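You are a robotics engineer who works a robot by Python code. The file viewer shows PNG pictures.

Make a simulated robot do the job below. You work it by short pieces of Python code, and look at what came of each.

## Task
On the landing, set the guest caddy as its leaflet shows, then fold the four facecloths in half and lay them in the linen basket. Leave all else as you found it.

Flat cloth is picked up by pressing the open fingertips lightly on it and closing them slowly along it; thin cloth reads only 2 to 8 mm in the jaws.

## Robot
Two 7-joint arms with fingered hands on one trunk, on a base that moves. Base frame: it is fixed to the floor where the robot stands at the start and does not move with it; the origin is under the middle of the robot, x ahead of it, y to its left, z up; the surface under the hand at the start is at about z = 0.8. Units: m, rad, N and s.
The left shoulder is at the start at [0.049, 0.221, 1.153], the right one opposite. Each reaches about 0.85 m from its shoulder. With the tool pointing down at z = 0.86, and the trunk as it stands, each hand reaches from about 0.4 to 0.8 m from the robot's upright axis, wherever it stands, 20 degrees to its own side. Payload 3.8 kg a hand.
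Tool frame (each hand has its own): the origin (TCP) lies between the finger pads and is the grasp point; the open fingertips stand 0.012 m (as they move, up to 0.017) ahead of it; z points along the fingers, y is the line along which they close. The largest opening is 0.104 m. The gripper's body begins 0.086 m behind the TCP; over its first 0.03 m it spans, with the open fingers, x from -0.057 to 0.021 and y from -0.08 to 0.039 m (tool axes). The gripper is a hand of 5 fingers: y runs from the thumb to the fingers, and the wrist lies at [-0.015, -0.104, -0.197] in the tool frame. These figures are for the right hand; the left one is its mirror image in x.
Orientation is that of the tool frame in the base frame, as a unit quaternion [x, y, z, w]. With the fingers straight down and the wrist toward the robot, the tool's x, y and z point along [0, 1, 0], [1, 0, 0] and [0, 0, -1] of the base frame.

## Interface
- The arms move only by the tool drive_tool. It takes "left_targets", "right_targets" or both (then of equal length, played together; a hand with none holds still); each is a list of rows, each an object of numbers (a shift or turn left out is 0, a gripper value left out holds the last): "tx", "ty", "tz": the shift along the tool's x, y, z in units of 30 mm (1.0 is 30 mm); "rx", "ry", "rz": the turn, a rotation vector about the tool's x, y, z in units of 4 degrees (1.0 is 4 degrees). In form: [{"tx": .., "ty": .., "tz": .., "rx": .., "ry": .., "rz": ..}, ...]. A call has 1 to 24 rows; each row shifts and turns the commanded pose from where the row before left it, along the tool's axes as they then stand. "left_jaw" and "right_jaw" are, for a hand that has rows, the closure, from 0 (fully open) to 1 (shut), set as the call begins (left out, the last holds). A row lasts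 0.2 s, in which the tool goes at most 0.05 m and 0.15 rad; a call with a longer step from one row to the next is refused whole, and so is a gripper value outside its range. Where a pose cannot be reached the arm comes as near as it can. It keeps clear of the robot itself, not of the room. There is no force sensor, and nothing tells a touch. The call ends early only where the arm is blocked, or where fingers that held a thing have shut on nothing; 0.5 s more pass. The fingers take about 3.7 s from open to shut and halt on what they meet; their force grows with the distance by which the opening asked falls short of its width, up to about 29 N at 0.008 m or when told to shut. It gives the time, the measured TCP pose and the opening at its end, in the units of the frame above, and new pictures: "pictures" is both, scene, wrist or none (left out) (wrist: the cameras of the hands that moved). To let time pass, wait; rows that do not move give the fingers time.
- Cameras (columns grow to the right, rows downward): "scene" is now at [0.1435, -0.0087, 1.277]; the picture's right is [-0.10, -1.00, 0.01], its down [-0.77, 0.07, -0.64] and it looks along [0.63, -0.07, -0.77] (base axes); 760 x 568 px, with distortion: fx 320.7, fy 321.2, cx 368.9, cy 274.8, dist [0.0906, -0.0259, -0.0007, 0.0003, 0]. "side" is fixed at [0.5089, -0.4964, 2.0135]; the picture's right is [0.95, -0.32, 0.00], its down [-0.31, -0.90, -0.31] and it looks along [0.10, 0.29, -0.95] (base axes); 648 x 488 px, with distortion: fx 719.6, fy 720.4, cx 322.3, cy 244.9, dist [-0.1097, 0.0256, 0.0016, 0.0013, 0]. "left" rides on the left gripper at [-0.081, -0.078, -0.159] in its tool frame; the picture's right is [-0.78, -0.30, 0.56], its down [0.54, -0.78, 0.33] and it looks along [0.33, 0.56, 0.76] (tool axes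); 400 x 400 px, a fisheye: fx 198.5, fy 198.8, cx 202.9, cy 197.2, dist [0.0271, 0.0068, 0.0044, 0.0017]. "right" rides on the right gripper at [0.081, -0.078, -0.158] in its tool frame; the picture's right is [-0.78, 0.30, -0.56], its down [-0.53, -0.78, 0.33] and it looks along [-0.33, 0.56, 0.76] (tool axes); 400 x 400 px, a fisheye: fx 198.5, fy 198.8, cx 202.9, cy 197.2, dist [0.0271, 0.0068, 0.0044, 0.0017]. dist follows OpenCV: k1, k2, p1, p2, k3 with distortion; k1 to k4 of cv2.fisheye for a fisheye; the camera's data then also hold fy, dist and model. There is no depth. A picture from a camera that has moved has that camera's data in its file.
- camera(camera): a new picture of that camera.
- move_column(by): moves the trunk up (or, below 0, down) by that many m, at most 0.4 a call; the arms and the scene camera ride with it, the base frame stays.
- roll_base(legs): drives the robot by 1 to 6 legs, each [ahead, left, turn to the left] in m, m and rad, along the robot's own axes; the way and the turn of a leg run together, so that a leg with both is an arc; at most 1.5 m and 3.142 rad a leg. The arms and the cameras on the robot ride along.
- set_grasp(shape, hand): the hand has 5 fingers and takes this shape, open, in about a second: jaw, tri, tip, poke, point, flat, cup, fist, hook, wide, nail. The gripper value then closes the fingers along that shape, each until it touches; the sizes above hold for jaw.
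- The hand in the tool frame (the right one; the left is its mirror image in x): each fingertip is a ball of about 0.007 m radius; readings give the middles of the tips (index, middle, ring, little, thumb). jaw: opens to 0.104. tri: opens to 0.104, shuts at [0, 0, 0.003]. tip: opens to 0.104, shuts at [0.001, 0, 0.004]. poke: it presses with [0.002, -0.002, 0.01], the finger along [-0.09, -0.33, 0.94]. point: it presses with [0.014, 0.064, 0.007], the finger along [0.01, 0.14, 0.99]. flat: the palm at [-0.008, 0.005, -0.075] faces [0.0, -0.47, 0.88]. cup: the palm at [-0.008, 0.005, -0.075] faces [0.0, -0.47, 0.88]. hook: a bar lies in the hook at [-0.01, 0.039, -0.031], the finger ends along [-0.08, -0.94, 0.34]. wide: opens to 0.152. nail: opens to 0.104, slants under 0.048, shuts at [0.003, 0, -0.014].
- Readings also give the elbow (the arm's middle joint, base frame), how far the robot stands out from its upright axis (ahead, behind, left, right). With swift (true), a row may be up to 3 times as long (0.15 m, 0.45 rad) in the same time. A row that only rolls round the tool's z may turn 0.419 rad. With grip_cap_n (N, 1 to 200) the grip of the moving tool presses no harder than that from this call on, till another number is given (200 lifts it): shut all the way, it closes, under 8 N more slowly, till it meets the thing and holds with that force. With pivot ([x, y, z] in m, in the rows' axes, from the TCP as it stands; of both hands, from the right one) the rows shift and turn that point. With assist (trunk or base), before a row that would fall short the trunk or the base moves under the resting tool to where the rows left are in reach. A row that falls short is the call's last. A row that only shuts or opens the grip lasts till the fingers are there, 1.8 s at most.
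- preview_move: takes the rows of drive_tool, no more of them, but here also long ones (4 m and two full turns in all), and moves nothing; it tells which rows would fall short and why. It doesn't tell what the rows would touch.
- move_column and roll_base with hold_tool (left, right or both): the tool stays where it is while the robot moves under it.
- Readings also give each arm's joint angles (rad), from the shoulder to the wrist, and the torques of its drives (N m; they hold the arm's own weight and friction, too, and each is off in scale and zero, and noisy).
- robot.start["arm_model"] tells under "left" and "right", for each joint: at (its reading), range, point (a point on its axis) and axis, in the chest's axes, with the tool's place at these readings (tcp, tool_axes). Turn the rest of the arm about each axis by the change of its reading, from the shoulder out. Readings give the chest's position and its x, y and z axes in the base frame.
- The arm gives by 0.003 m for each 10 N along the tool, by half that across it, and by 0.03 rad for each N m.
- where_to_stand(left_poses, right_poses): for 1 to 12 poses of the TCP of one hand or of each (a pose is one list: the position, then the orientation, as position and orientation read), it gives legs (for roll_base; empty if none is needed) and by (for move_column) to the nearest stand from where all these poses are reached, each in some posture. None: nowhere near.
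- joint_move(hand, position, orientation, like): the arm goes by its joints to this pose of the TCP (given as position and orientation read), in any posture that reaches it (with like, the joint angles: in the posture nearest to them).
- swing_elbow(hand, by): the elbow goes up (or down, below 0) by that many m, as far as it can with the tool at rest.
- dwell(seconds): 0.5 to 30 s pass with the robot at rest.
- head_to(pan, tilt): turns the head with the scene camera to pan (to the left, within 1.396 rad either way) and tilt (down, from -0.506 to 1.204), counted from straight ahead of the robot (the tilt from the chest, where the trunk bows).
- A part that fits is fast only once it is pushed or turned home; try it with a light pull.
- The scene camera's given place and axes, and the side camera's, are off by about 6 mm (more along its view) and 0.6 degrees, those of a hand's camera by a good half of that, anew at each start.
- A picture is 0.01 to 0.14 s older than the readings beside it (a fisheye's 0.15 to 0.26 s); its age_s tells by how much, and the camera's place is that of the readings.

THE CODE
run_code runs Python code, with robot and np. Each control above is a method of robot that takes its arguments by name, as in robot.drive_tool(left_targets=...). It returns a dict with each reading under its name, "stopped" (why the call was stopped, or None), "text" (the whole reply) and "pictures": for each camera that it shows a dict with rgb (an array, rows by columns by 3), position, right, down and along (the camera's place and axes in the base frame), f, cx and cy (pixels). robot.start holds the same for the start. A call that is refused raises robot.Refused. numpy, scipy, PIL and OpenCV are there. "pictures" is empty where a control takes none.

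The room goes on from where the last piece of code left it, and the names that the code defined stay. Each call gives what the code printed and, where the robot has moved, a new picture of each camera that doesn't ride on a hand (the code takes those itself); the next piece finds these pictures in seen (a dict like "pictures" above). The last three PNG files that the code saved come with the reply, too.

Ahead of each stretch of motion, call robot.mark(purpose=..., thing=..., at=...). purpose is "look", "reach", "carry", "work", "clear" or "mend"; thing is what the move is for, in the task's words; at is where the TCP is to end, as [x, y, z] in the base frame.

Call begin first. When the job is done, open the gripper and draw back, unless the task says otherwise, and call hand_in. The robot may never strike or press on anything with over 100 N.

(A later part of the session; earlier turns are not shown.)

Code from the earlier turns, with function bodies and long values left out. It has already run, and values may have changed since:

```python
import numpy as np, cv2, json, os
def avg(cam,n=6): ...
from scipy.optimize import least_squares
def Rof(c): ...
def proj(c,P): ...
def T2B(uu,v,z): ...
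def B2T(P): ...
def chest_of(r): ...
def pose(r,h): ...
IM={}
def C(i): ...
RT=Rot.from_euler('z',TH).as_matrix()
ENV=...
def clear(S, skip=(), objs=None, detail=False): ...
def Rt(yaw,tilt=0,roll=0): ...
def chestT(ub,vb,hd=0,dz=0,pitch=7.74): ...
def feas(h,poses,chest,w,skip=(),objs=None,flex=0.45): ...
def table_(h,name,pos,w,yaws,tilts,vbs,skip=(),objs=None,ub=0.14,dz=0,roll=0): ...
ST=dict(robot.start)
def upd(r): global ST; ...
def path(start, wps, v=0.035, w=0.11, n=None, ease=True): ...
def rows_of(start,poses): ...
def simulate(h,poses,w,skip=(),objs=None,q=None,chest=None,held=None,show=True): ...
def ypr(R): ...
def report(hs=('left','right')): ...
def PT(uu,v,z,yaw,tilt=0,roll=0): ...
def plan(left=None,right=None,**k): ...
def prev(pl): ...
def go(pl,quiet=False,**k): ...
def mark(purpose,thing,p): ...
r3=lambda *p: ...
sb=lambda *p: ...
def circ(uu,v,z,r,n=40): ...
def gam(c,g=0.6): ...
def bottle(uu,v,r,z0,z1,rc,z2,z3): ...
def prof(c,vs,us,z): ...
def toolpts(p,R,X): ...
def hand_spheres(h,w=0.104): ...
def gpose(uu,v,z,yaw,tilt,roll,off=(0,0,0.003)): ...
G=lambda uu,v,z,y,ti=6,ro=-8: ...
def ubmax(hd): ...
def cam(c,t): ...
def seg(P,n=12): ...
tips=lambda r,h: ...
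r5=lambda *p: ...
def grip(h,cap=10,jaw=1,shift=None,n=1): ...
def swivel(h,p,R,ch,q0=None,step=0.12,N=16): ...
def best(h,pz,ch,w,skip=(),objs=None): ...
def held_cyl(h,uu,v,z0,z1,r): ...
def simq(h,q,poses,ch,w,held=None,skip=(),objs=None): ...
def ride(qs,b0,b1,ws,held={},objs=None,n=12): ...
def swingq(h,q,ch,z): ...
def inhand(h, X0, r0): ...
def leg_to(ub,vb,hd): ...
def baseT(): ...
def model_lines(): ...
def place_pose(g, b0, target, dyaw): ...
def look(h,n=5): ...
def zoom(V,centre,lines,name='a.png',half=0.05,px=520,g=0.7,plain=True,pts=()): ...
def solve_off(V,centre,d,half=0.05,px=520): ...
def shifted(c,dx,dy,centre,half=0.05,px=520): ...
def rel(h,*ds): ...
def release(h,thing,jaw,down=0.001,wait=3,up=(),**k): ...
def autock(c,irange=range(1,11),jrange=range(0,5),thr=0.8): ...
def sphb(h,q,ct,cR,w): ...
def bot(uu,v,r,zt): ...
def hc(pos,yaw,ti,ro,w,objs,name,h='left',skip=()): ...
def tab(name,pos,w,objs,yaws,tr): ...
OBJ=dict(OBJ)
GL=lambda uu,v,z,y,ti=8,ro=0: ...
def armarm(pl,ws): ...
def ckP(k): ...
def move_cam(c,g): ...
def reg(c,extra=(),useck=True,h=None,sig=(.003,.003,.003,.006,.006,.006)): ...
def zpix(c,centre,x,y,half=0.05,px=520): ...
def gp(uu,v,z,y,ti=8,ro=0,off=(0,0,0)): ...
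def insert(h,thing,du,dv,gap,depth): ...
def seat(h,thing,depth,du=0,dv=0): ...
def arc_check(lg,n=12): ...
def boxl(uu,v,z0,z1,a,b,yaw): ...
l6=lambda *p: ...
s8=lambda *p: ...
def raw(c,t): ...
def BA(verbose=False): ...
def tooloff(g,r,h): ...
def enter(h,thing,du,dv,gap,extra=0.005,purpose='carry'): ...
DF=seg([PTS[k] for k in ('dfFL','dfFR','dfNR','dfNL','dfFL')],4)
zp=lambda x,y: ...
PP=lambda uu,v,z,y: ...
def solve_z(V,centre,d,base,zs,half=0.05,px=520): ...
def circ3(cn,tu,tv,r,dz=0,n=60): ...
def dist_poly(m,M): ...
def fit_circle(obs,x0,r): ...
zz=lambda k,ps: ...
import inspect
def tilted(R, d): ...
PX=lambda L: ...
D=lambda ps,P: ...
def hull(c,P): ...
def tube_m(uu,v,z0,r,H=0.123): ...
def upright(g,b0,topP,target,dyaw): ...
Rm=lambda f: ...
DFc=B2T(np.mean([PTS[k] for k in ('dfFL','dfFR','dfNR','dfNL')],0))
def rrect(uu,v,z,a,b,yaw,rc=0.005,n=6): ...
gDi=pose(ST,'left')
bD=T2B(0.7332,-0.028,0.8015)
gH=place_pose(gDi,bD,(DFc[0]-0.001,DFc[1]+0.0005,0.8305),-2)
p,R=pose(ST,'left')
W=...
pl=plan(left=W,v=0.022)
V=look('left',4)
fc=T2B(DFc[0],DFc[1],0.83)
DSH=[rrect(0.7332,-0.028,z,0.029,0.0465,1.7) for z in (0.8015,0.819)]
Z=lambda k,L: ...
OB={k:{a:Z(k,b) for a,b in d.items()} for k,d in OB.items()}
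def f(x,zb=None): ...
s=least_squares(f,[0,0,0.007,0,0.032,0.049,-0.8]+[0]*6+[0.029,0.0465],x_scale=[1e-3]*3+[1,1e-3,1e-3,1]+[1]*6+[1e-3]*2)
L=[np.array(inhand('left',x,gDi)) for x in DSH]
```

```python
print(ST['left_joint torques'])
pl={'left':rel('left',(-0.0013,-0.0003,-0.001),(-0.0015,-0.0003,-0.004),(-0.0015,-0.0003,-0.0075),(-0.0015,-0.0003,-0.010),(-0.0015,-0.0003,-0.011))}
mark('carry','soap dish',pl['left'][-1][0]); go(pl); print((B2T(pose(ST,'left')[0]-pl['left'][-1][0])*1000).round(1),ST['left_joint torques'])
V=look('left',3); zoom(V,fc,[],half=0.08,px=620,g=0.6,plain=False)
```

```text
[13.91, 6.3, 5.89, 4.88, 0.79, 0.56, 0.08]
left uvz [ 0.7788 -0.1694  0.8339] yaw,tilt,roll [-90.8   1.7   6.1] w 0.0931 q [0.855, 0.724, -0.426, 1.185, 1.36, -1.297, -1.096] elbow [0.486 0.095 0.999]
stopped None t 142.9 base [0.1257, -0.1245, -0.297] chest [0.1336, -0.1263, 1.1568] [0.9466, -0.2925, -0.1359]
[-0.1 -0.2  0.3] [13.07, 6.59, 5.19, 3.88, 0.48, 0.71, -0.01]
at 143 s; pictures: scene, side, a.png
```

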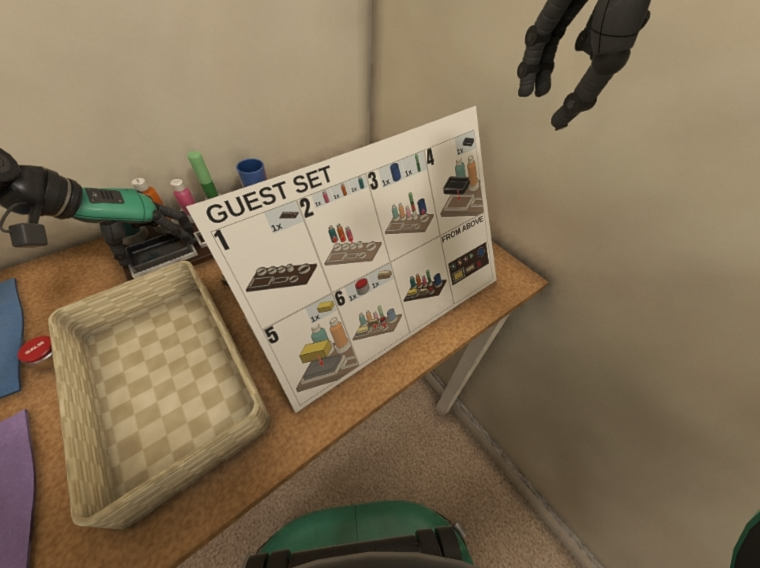

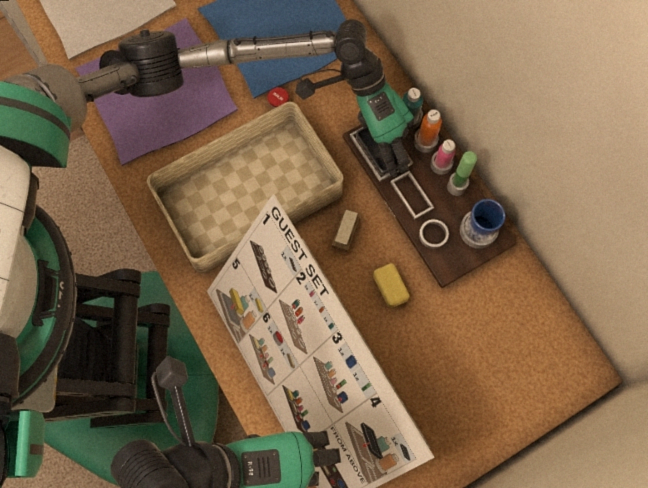

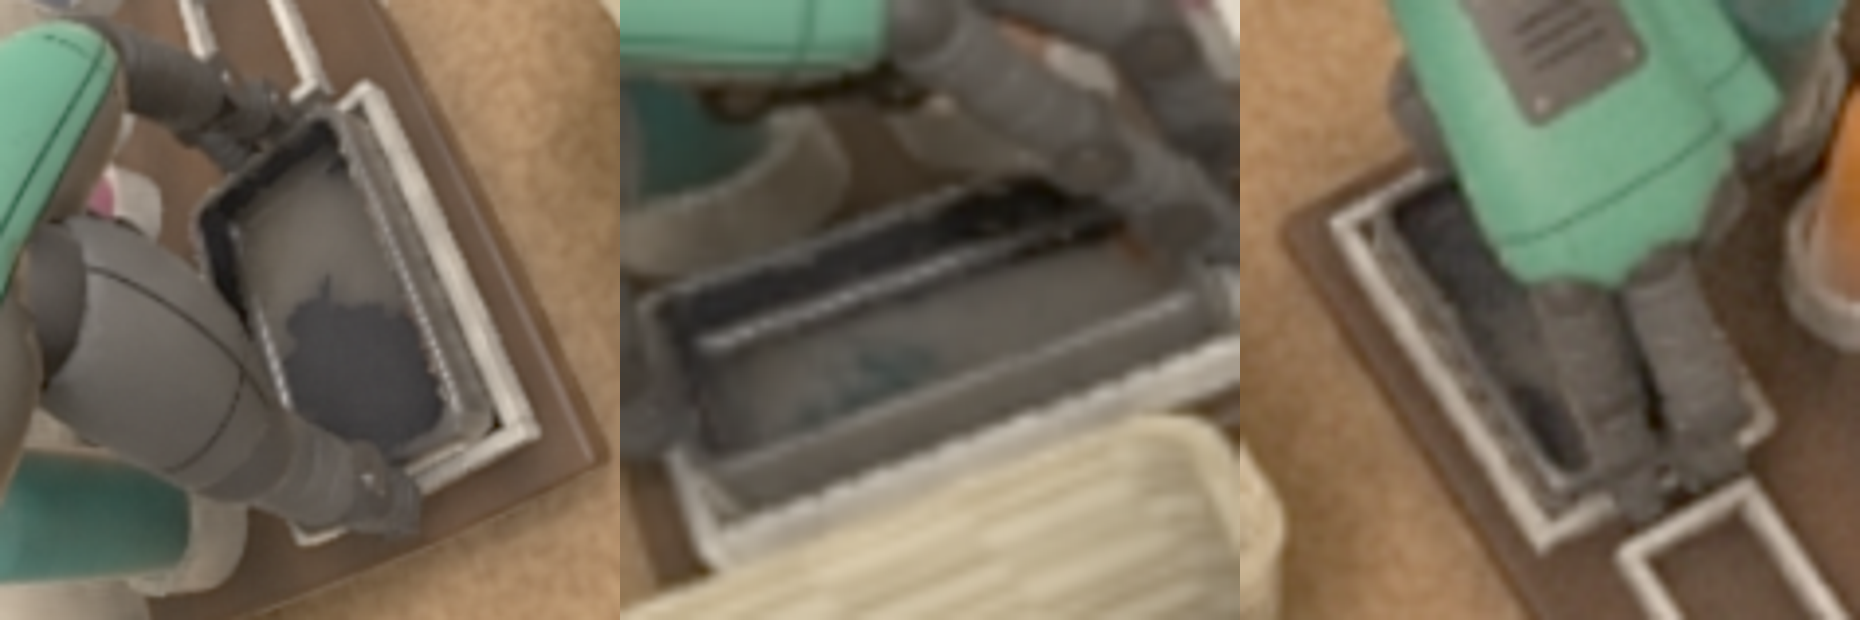

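```python
OBJ['dish']=('b',DFc[0],DFc[1],0.029,0.046,0.836,0)
SO=(0.659,-0.392); sc=T2B(*SO,0.815)
VV={'side0':C('side0'),'L8':C('L8'),'R2':C('R2'),'R1':C('R1')}
for k in IM:
    c=C(k); d=sc-c['position']; m=proj(c,sc)
    if d@c['along']>0 and 5<m[0]<c['rgb'].shape[1]-5 and 5<m[1]<c['rgb'].shape[0]-5: print(k,np.linalg.norm(d).round(2),m.round(0),B2T(c['position']).round(2))
SL=[rrect(*SO,z,0.021,0.034,-4,0.007) for z in (0.809,0.821)]
zoom({k:C(k) for k in ('side0','R1','R2','L9')},sc,SL,half=0.055,px=450,g=0.7)
p,R=pose(ST,'left')
for ro in (0,4):
    gS=gp(*SO,0.818,-94,1,ro)
    W=[(p+RT@np.array((0,0,0.035)),R),PT(0.73,-0.26,0.89,-92,1,ro),(gS[0]+np.array((0,0,0.05)),gS[1]),gS]
    P=path((p,R),W); print(ro); q=simulate('left',P[2:],0.10,skip=('soap','table'))
    S,_=sphb('left',q[None],*chest_of(ST),0.09); print(clear(S[0],('soap','table'),None,True))
```

```text
side0 1.25 [391. 285.] [ 0.39 -0.6   2.02]
scene0 0.79 [435. 202.] [ 0.13 -0.04  1.28]
L0 0.52 [336.  49.] [ 0.4  -0.03  1.09]
R0 0.49 [196. 119.] [ 0.29 -0.27  1.11]
R1 0.5 [62. 98.] [ 0.3  -0.57  1.12]
scene1 0.79 [435. 201.] [ 0.13 -0.04  1.28]
R2 0.43 [53. 59.] [ 0.38 -0.59  1.07]
scene2 0.79 [435. 202.] [ 0.13 -0.04  1.28]
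scene6 0.71 [537. 262.] [ 0.28 -0.01  1.28]
R6 0.56 [206. 314.] [ 0.5  -0.03  1.21]
L7 0.43 [346. 142.] [ 0.51 -0.16  1.15]
scene7 0.67 [302. 246.] [ 0.21 -0.22  1.28]
L8 0.27 [284. 300.] [ 0.6  -0.35  1.08]
0
left n 10 worst [((0.0139, 'gus1', 37), 9, 1.7509489112733093e-16), ((0.0232, 'gus1', 37), 8, 6.769288210066861e-16), ((0.0317, 'leaflet', 37), 6, 2.74551244786611e-16)] maxerr 0.0000 
   q [ 0.99  0.33 -0.69  1.18  1.13 -1.22 -0.7 ] elbow [ 0.482 -0.027  0.983] reach 0.549
[(0.0139, 'gus1', 37), (0.0328, 'bL', 51), (0.0452, 'brush', 20), (0.0548, 'caddy', 15)]
4
left n 10 worst [((0.0064, 'gus1', 37), 9, 4.746857964438943e-16), ((0.0154, 'gus1', 37), 8, 4.3499224633852443e-16), ((0.025, 'leaflet', 37), 6, 1.7565746638710717e-16)] maxerr 0.0000 
   q [ 0.96  0.35 -0.71  1.25  1.07 -1.19 -0.68] elbow [ 0.48  -0.018  0.977] reach 0.537
[(0.0064, 'gus1', 37), (0.0274, 'bL', 51), (0.0443, 'brush', 20), (0.0504, 'leaflet', 37)]
at 143 s; pictures: a.png
```

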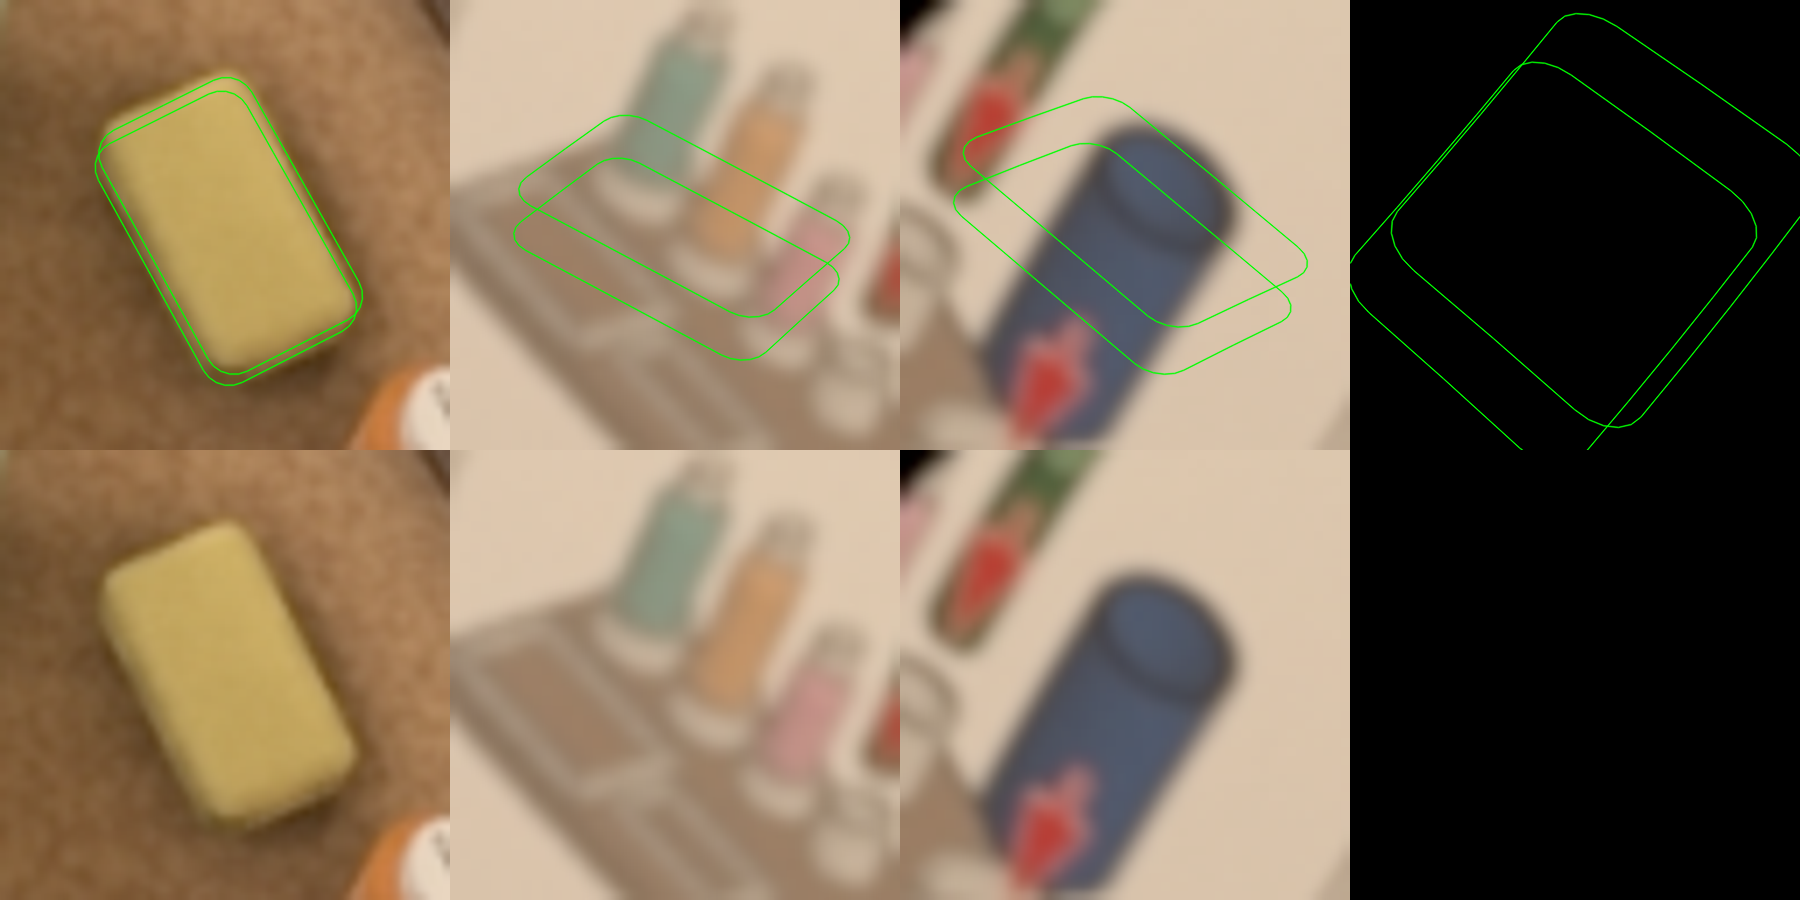

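```python
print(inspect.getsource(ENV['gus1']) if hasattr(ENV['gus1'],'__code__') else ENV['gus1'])
pl={'left':rel('left',(0,0,0.0005),(0,0,0.001),(0,0,0.001),(0,0,0.002),(0,0,0.010),(-0.002,0,0.024),(-0.006,-0.004,0.038))}; mark('clear','soap dish',pl['left'][-1][0]); go(pl,left_jaw=0.0)
p,R=pose(ST,'left')
gS=gp(SO[0],SO[1]+0.001,0.818,-94,1,0,off=(0.003,0.001,0.003))
W=[PT(0.735,-0.25,0.89,-92,1,3),(gS[0]+RT@np.array((0.01,0.02,0.058)),gS[1]),(gS[0]+np.array((0,0,0.035)),gS[1])]
pl=plan(left=W,v=0.036); simulate('left',pl['left'],0.10)
mark('reach','soap',gS[0]); go(pl,left_jaw=0.12)
V=look('left',4); print(B2T(tips(ST,'left')).round(4))
zoom({k:V[k] for k in ('hand','side')},sc,SL,half=0.07,px=800,pts=list(tips(ST,'left')))
```

```text
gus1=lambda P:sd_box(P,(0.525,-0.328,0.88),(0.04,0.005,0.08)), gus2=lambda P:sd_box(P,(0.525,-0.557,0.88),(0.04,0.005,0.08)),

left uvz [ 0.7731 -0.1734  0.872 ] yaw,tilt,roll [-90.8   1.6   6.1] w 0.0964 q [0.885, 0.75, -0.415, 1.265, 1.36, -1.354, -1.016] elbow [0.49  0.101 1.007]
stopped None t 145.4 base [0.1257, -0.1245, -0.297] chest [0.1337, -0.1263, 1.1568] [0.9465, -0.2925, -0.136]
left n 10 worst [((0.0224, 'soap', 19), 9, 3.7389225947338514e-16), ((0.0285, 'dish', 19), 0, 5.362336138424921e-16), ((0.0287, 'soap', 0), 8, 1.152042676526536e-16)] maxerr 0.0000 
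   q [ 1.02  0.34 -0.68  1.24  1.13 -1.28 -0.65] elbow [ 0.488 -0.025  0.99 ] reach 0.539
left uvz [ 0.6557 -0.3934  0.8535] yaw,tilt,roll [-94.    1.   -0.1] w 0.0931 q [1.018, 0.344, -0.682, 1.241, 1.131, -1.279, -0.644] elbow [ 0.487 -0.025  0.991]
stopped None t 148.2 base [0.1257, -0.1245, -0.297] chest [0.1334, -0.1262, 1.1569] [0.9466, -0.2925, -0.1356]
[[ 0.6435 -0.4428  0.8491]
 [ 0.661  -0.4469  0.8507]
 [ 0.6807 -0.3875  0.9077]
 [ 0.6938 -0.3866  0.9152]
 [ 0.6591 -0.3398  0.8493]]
at 148 s; pictures: scene, side, a.png
```

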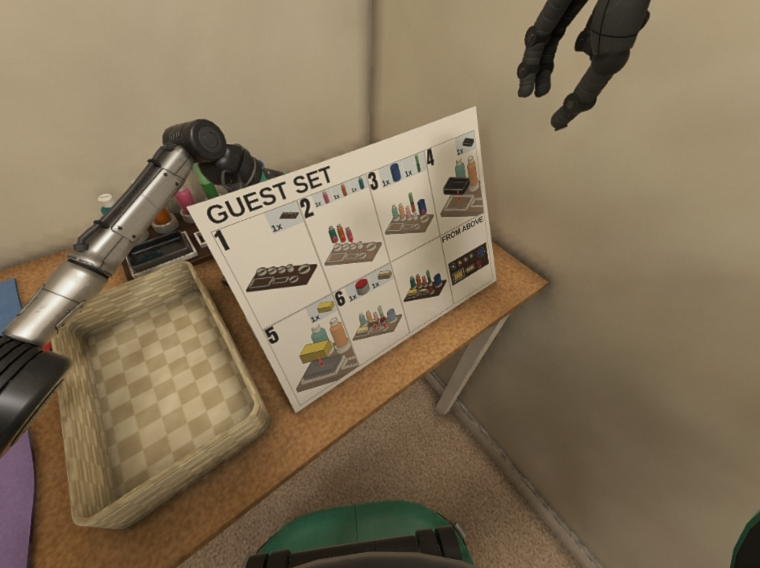

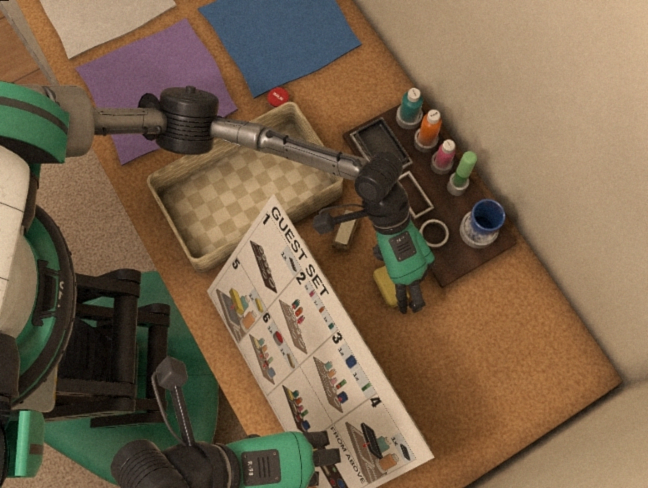

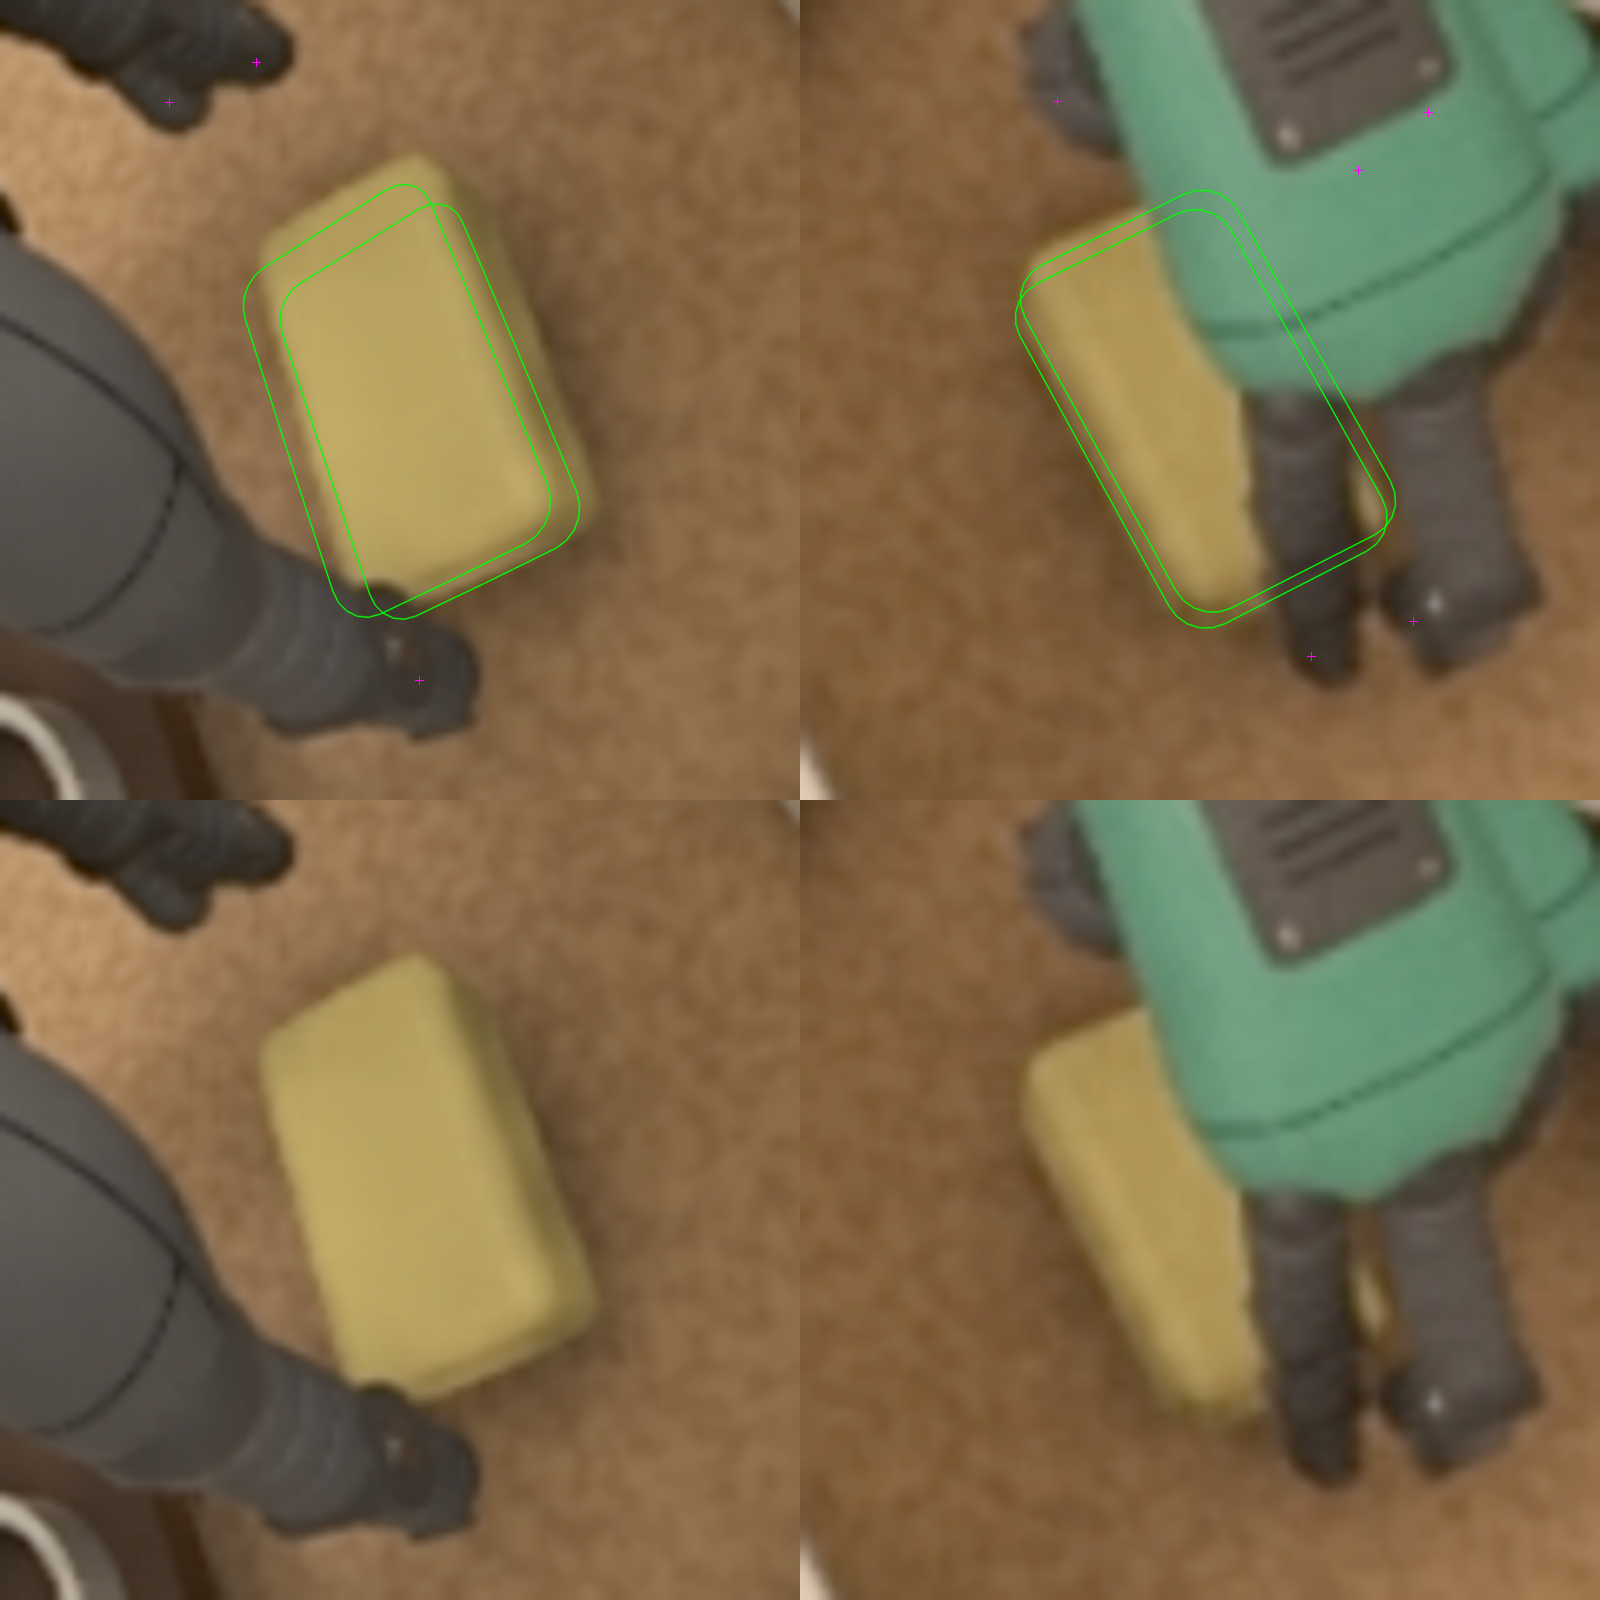

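```python
Vh=V['hand']; Z=lambda L:[np.array(zpix(Vh,sc,x,y,0.07,800)) for x,y in L]
ps=Z([(262,250),(285,225),(350,185),(415,153),(445,170),(485,230),(540,355),(590,470),(598,505),(580,535),(510,567),(430,600),(345,572),(305,425),(272,305)])
def rbox(uu,v,z0,h,a,b,yaw,r=0.004):
    return np.vstack([rrect(uu,v,z0+z,a-d,b-d,yaw,max(0.0005,r+0.001-d)) for z,d in ((0,r),(0.3*r,0.3*r),(r,0),(h-r,0),(h-0.3*r,0.3*r),(h,r))])
for z0,h in ((0.80,0.022),(0.802,0.022),(0.80,0.025),(0.802,0.019)):
    s=least_squares(lambda x:np.array([dist_poly(p,hull(Vh,rbox(x[0],x[1],z0,h,x[2],x[3],x[4]))) for p in ps]),[0.656,-0.394,0.021,0.034,-4],x_scale=[1e-3]*4+[1]); print(z0,h,s.x,np.sqrt((s.fun**2).mean()))
```

```text
0.8 0.022 [ 0.6557 -0.3945  0.0205  0.0346 -4.    ] 1.0888804059017665
0.802 0.022 [ 0.6552 -0.3948  0.0198  0.0357 -4.    ] 0.5065349210946836
0.8 0.025 [ 0.6552 -0.3947  0.0194  0.0351 -4.    ] 0.5310106163453446
0.802 0.019 [ 0.6558 -0.3957  0.0204  0.0364 -4.    ] 0.5629832898014657
at 148 s; pictures: none, as the robot has not moved
```

```python
def hull(c,P):
    q=proj(c,P); i=cv2.convexHull((q*50).astype(np.float32),returnPoints=False)[:,0]; h=q[i]; return np.vstack([h,h[:1]])
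s=least_squares(lambda x:np.array([dist_poly(p,hull(Vh,rbox(x[0],x[1],0.801,0.022,x[2],x[3],x[4]))) for p in ps]),[0.656,-0.394,0.021,0.034,-4],x_scale=[1e-3]*4+[1]); print(s.x,np.sqrt((s.fun**2).mean())); SOx=s.x
R=Rt(-90+SOx[4],1,0); gS=(T2B(SOx[0],SOx[1],0.8143)-R@np.array((-0.0003,-0.001,0.0033)),R)
pl={'left':path(pose(ST,'left'),[(gS[0]+np.array((0,0,0.018)),R),gS],n=5)}
mark('reach','soap',gS[0]); go(pl); grip('left',cap=10)
gSo=pose(ST,'left'); print(B2T(tips(ST,'left')).round(4))
Vh=cam(avg('left',3),'left'); SLt=[rrect(SOx[0],SOx[1],z,SOx[2],SOx[3],SOx[4],0.005) for z in (0.804,0.820)]
zoom({'hand':Vh},sc,SLt,half=0.07,px=800,pts=list(tips(ST,'left')),plain=False)
```

```text
[ 0.6555 -0.3951  0.02    0.0358 -5.4714] 0.39968362308322464
left uvz [ 0.6563 -0.3957  0.8176] yaw,tilt,roll [-95.1   0.9  -0.1] w 0.0931 q [0.988, 0.318, -0.693, 1.162, 1.133, -1.223, -0.728] elbow [ 0.481 -0.03   0.983]
stopped None t 149.5 base [0.1257, -0.1245, -0.297] chest [0.1334, -0.1264, 1.1569] [0.9466, -0.2925, -0.1357]
left uvz [ 0.6561 -0.3959  0.8179] yaw,tilt,roll [-95.1   0.9   0.1] w 0.0752 q [0.988, 0.318, -0.695, 1.162, 1.133, -1.223, -0.728] elbow [ 0.481 -0.03   0.983]
stopped None t 151.3 base [0.1257, -0.1245, -0.297] chest [0.1333, -0.1264, 1.1569] [0.9466, -0.2926, -0.1356]
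[[-0.0079, 0.0469, 0.0053], [0.0084, 0.0413, 0.0043], [0.0257, -0.0069, -0.0599], [0.0357, -0.0082, -0.0658], [0.0007, -0.0401, 0.0026]]
[[ 0.6441 -0.4419  0.8133]
 [ 0.6608 -0.4378  0.8143]
 [ 0.6824 -0.3903  0.8777]
 [ 0.6925 -0.3898  0.8836]
 [ 0.6604 -0.356   0.8147]]
at 151 s; pictures: scene, side, a.png
```

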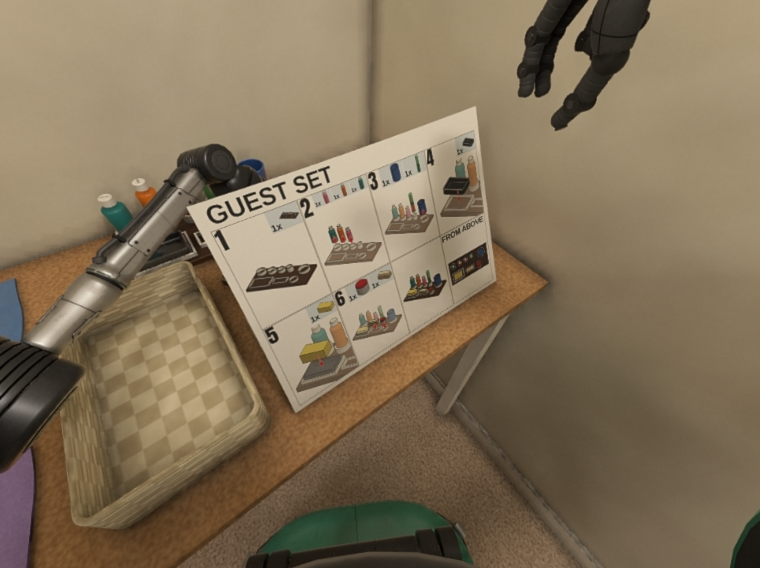

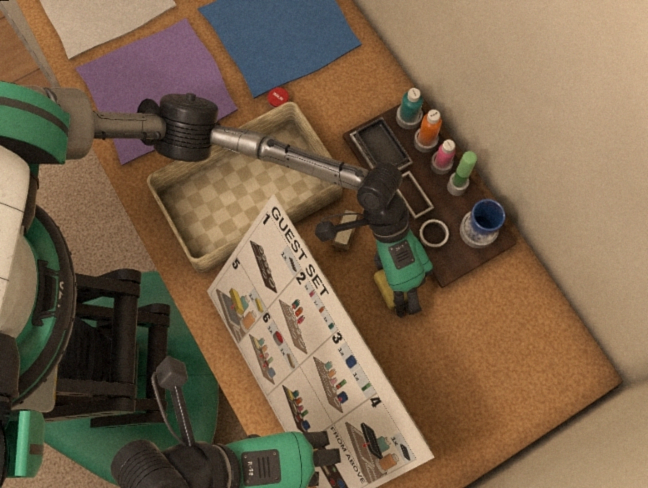

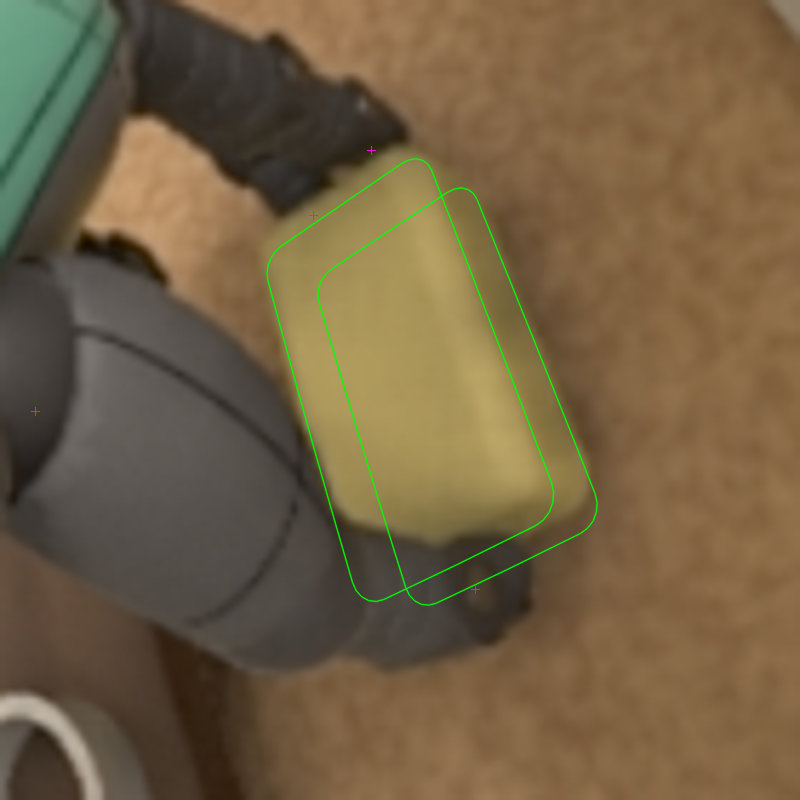

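```python
bS=T2B(0.6555,-0.398,0.801); SLt=[rrect(0.6555,-0.398,z,SOx[2],SOx[3],SOx[4],0.005) for z in (0.804,0.820)]
Zr=Rt(-90.5,0.9,2.5)@gSo[1].T
gH=(T2B(0.7785,-0.167,0.841)+Zr@(gSo[0]-bS),Zr@gSo[1]); print(B2T(gH[0]))
p,R=pose(ST,'left')
W=[(p+RT@np.array((0.002,0.002,0.02)),R),(p+RT@np.array((0.03,0.05,0.052)),R),(gH[0]+RT@np.array((-0.02,-0.04,0.014)),gH[1]),gH]
pl=plan(left=W,v=0.03); simulate('left',pl['left'][2:],0.072,skip=('soap',))
mark('carry','soap',gH[0]); go(pl); print(ST['left_fingertips'])
V=look('left',4); fc2=T2B(DFc[0],DFc[1],0.84)
zoom(V,fc2,[np.array(inhand('left',x,gSo)) for x in SLt]+[rrect(DFc[0],DFc[1],0.836,0.028,0.046,-0.8)],half=0.08,px=620,g=0.6)
```

```text
[ 0.7782 -0.1648  0.8579]
left n 10 worst [((0.0112, 'dish', 19), 9, 2.637905328575126e-16), ((0.0145, 'dish', 19), 8, 4.2301064370347804e-16), ((0.0227, 'dish', 19), 7, 9.35891190565637e-16)] maxerr 0.0000 
   q [ 0.93  0.73 -0.44  1.15  1.38 -1.39 -1.06] elbow [0.495 0.091 1.011] reach 0.553
left uvz [ 0.7795 -0.1655  0.8576] yaw,tilt,roll [-91.    0.7   2.3] w 0.0739 q [0.942, 0.721, -0.449, 1.129, 1.382, -1.393, -1.066] elbow [0.496 0.088 1.013]
stopped None t 154.2 base [0.1257, -0.1245, -0.297] chest [0.1335, -0.1263, 1.1567] [0.9466, -0.2925, -0.1359]
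[[-0.0079, 0.0469, 0.0053], [0.0084, 0.0413, 0.0043], [0.0247, -0.0046, -0.0654], [0.0365, -0.0049, -0.0696], [0.0007, -0.0401, 0.0026]]
at 154 s; pictures: scene, side, a.png
```

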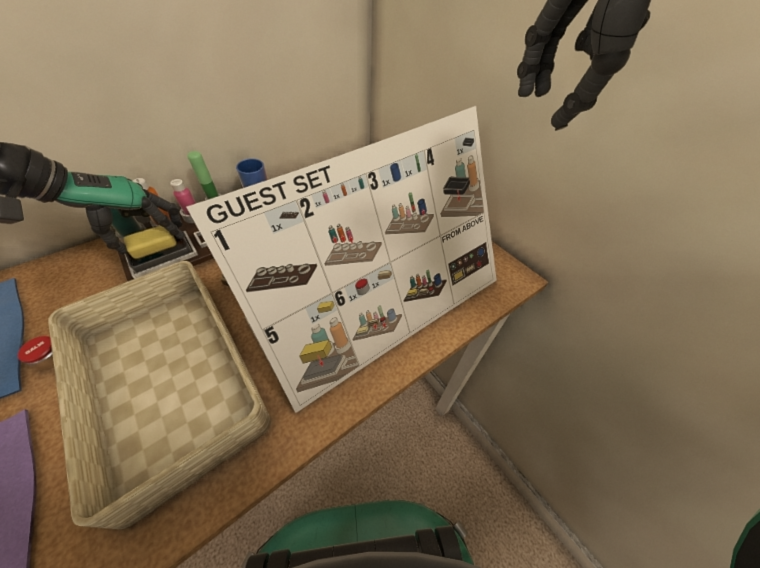

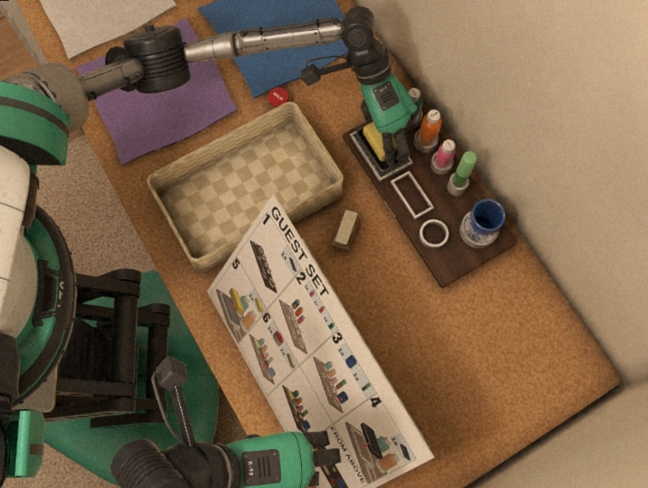

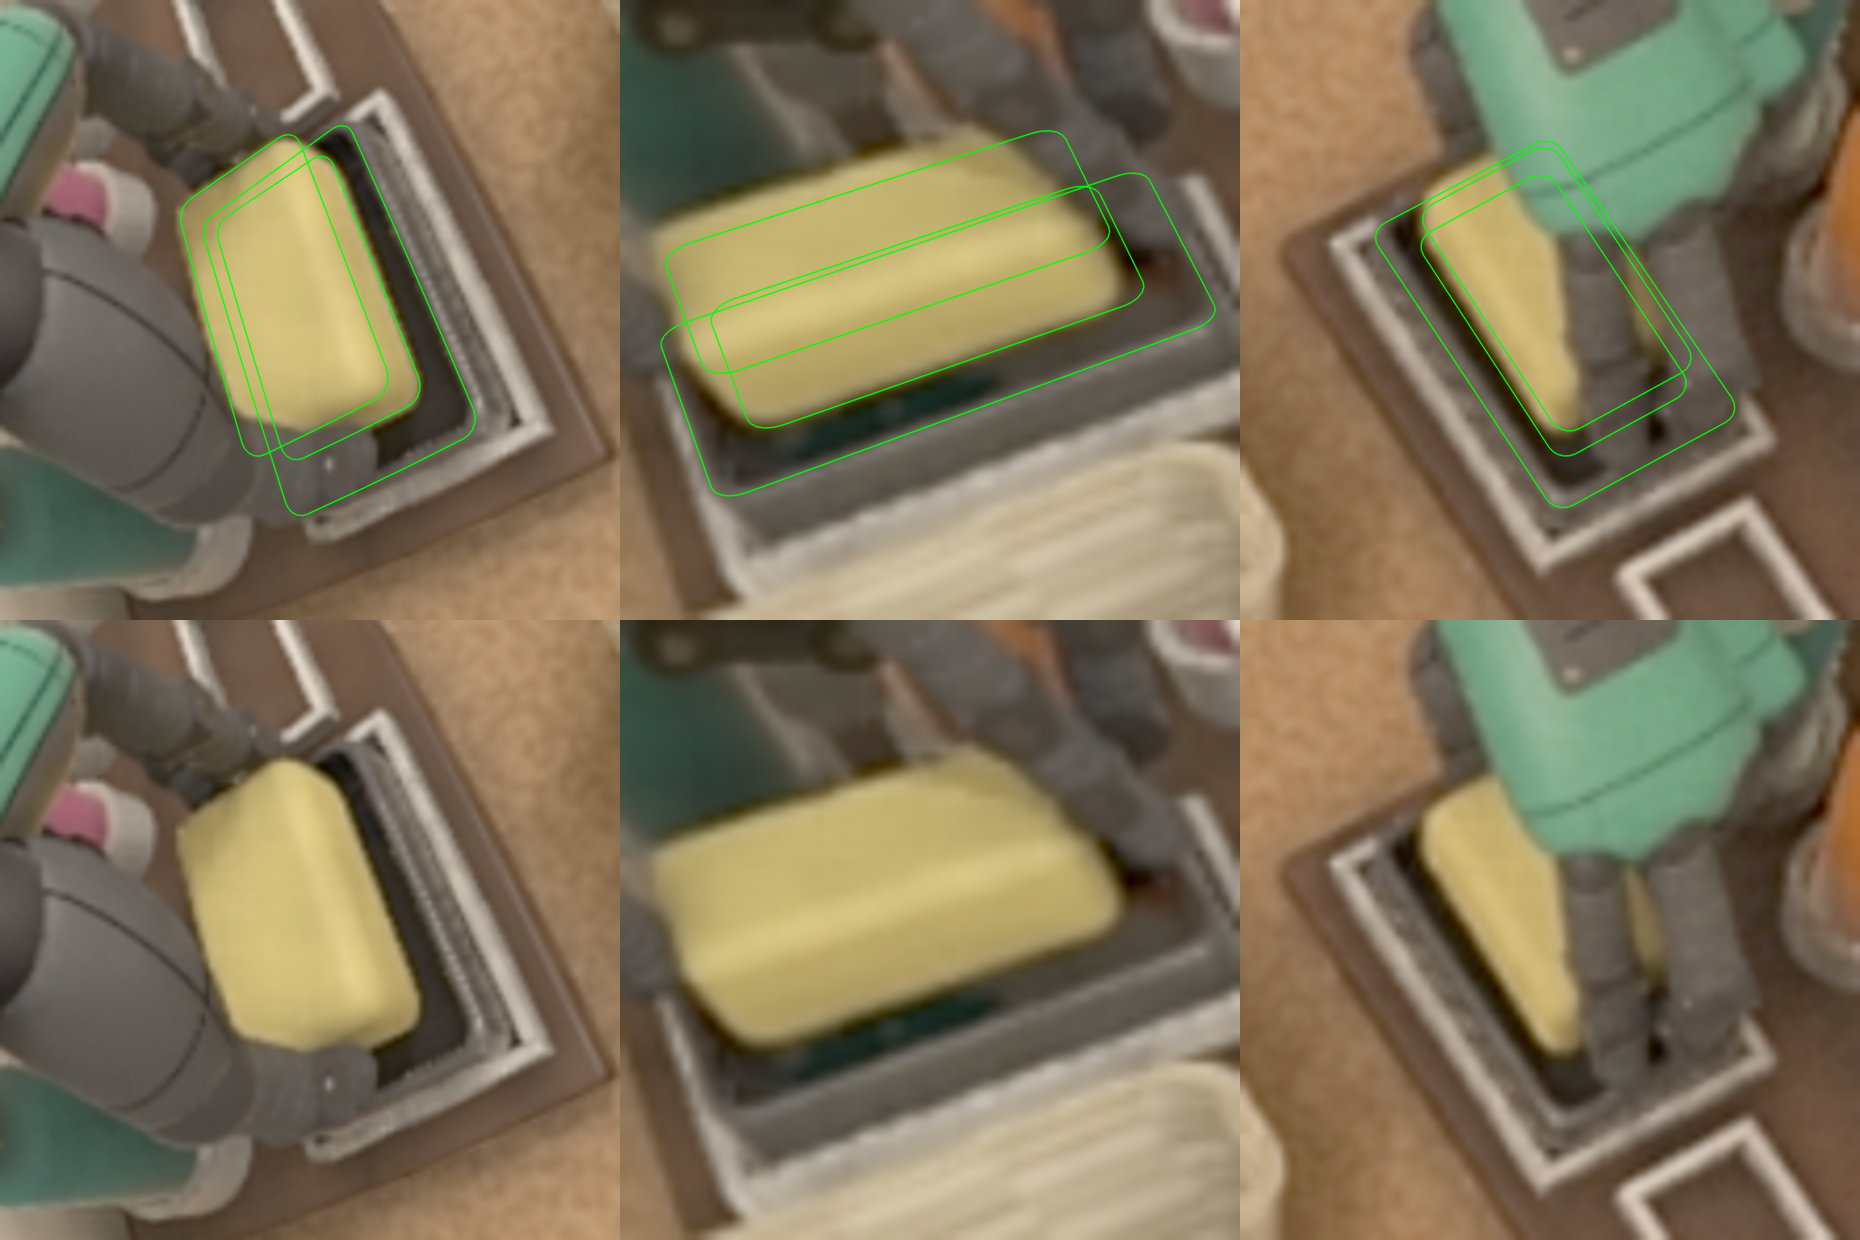

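```python
print(ST['left_joint torques'])
pl={'left':rel('left',(-0.0008,-0.0008,-0.002),(-0.001,-0.001,-0.006),(-0.001,-0.001,-0.010),(-0.001,-0.001,-0.0125),(-0.001,-0.001,-0.0135))}
mark('carry','soap',pl['left'][-1][0]); go(pl); print((B2T(pose(ST,'left')[0]-pl['left'][-1][0])*1000).round(1),ST['left_joint torques'])
V=look('left',3); zoom(V,fc,[],half=0.08,px=620,g=0.6,plain=False)
```

```text
[14.04, 5.9, 4.89, 4.49, 0.7, 0.46, 0.09]
left uvz [ 0.7779 -0.1672  0.8459] yaw,tilt,roll [-90.9   0.7   2.3] w 0.0736 q [0.923, 0.712, -0.45, 1.122, 1.377, -1.372, -1.079] elbow [0.494 0.087 1.009]
stopped None t 155.5 base [0.1257, -0.1245, -0.297] chest [0.1329, -0.1264, 1.1568] [0.9466, -0.2925, -0.1353]
[-0.6 -0.7  1.8] [12.19, 5.79, 3.48, 3.67, 0.38, 0.29, 0.06]
at 156 s; pictures: scene, side, a.png
```

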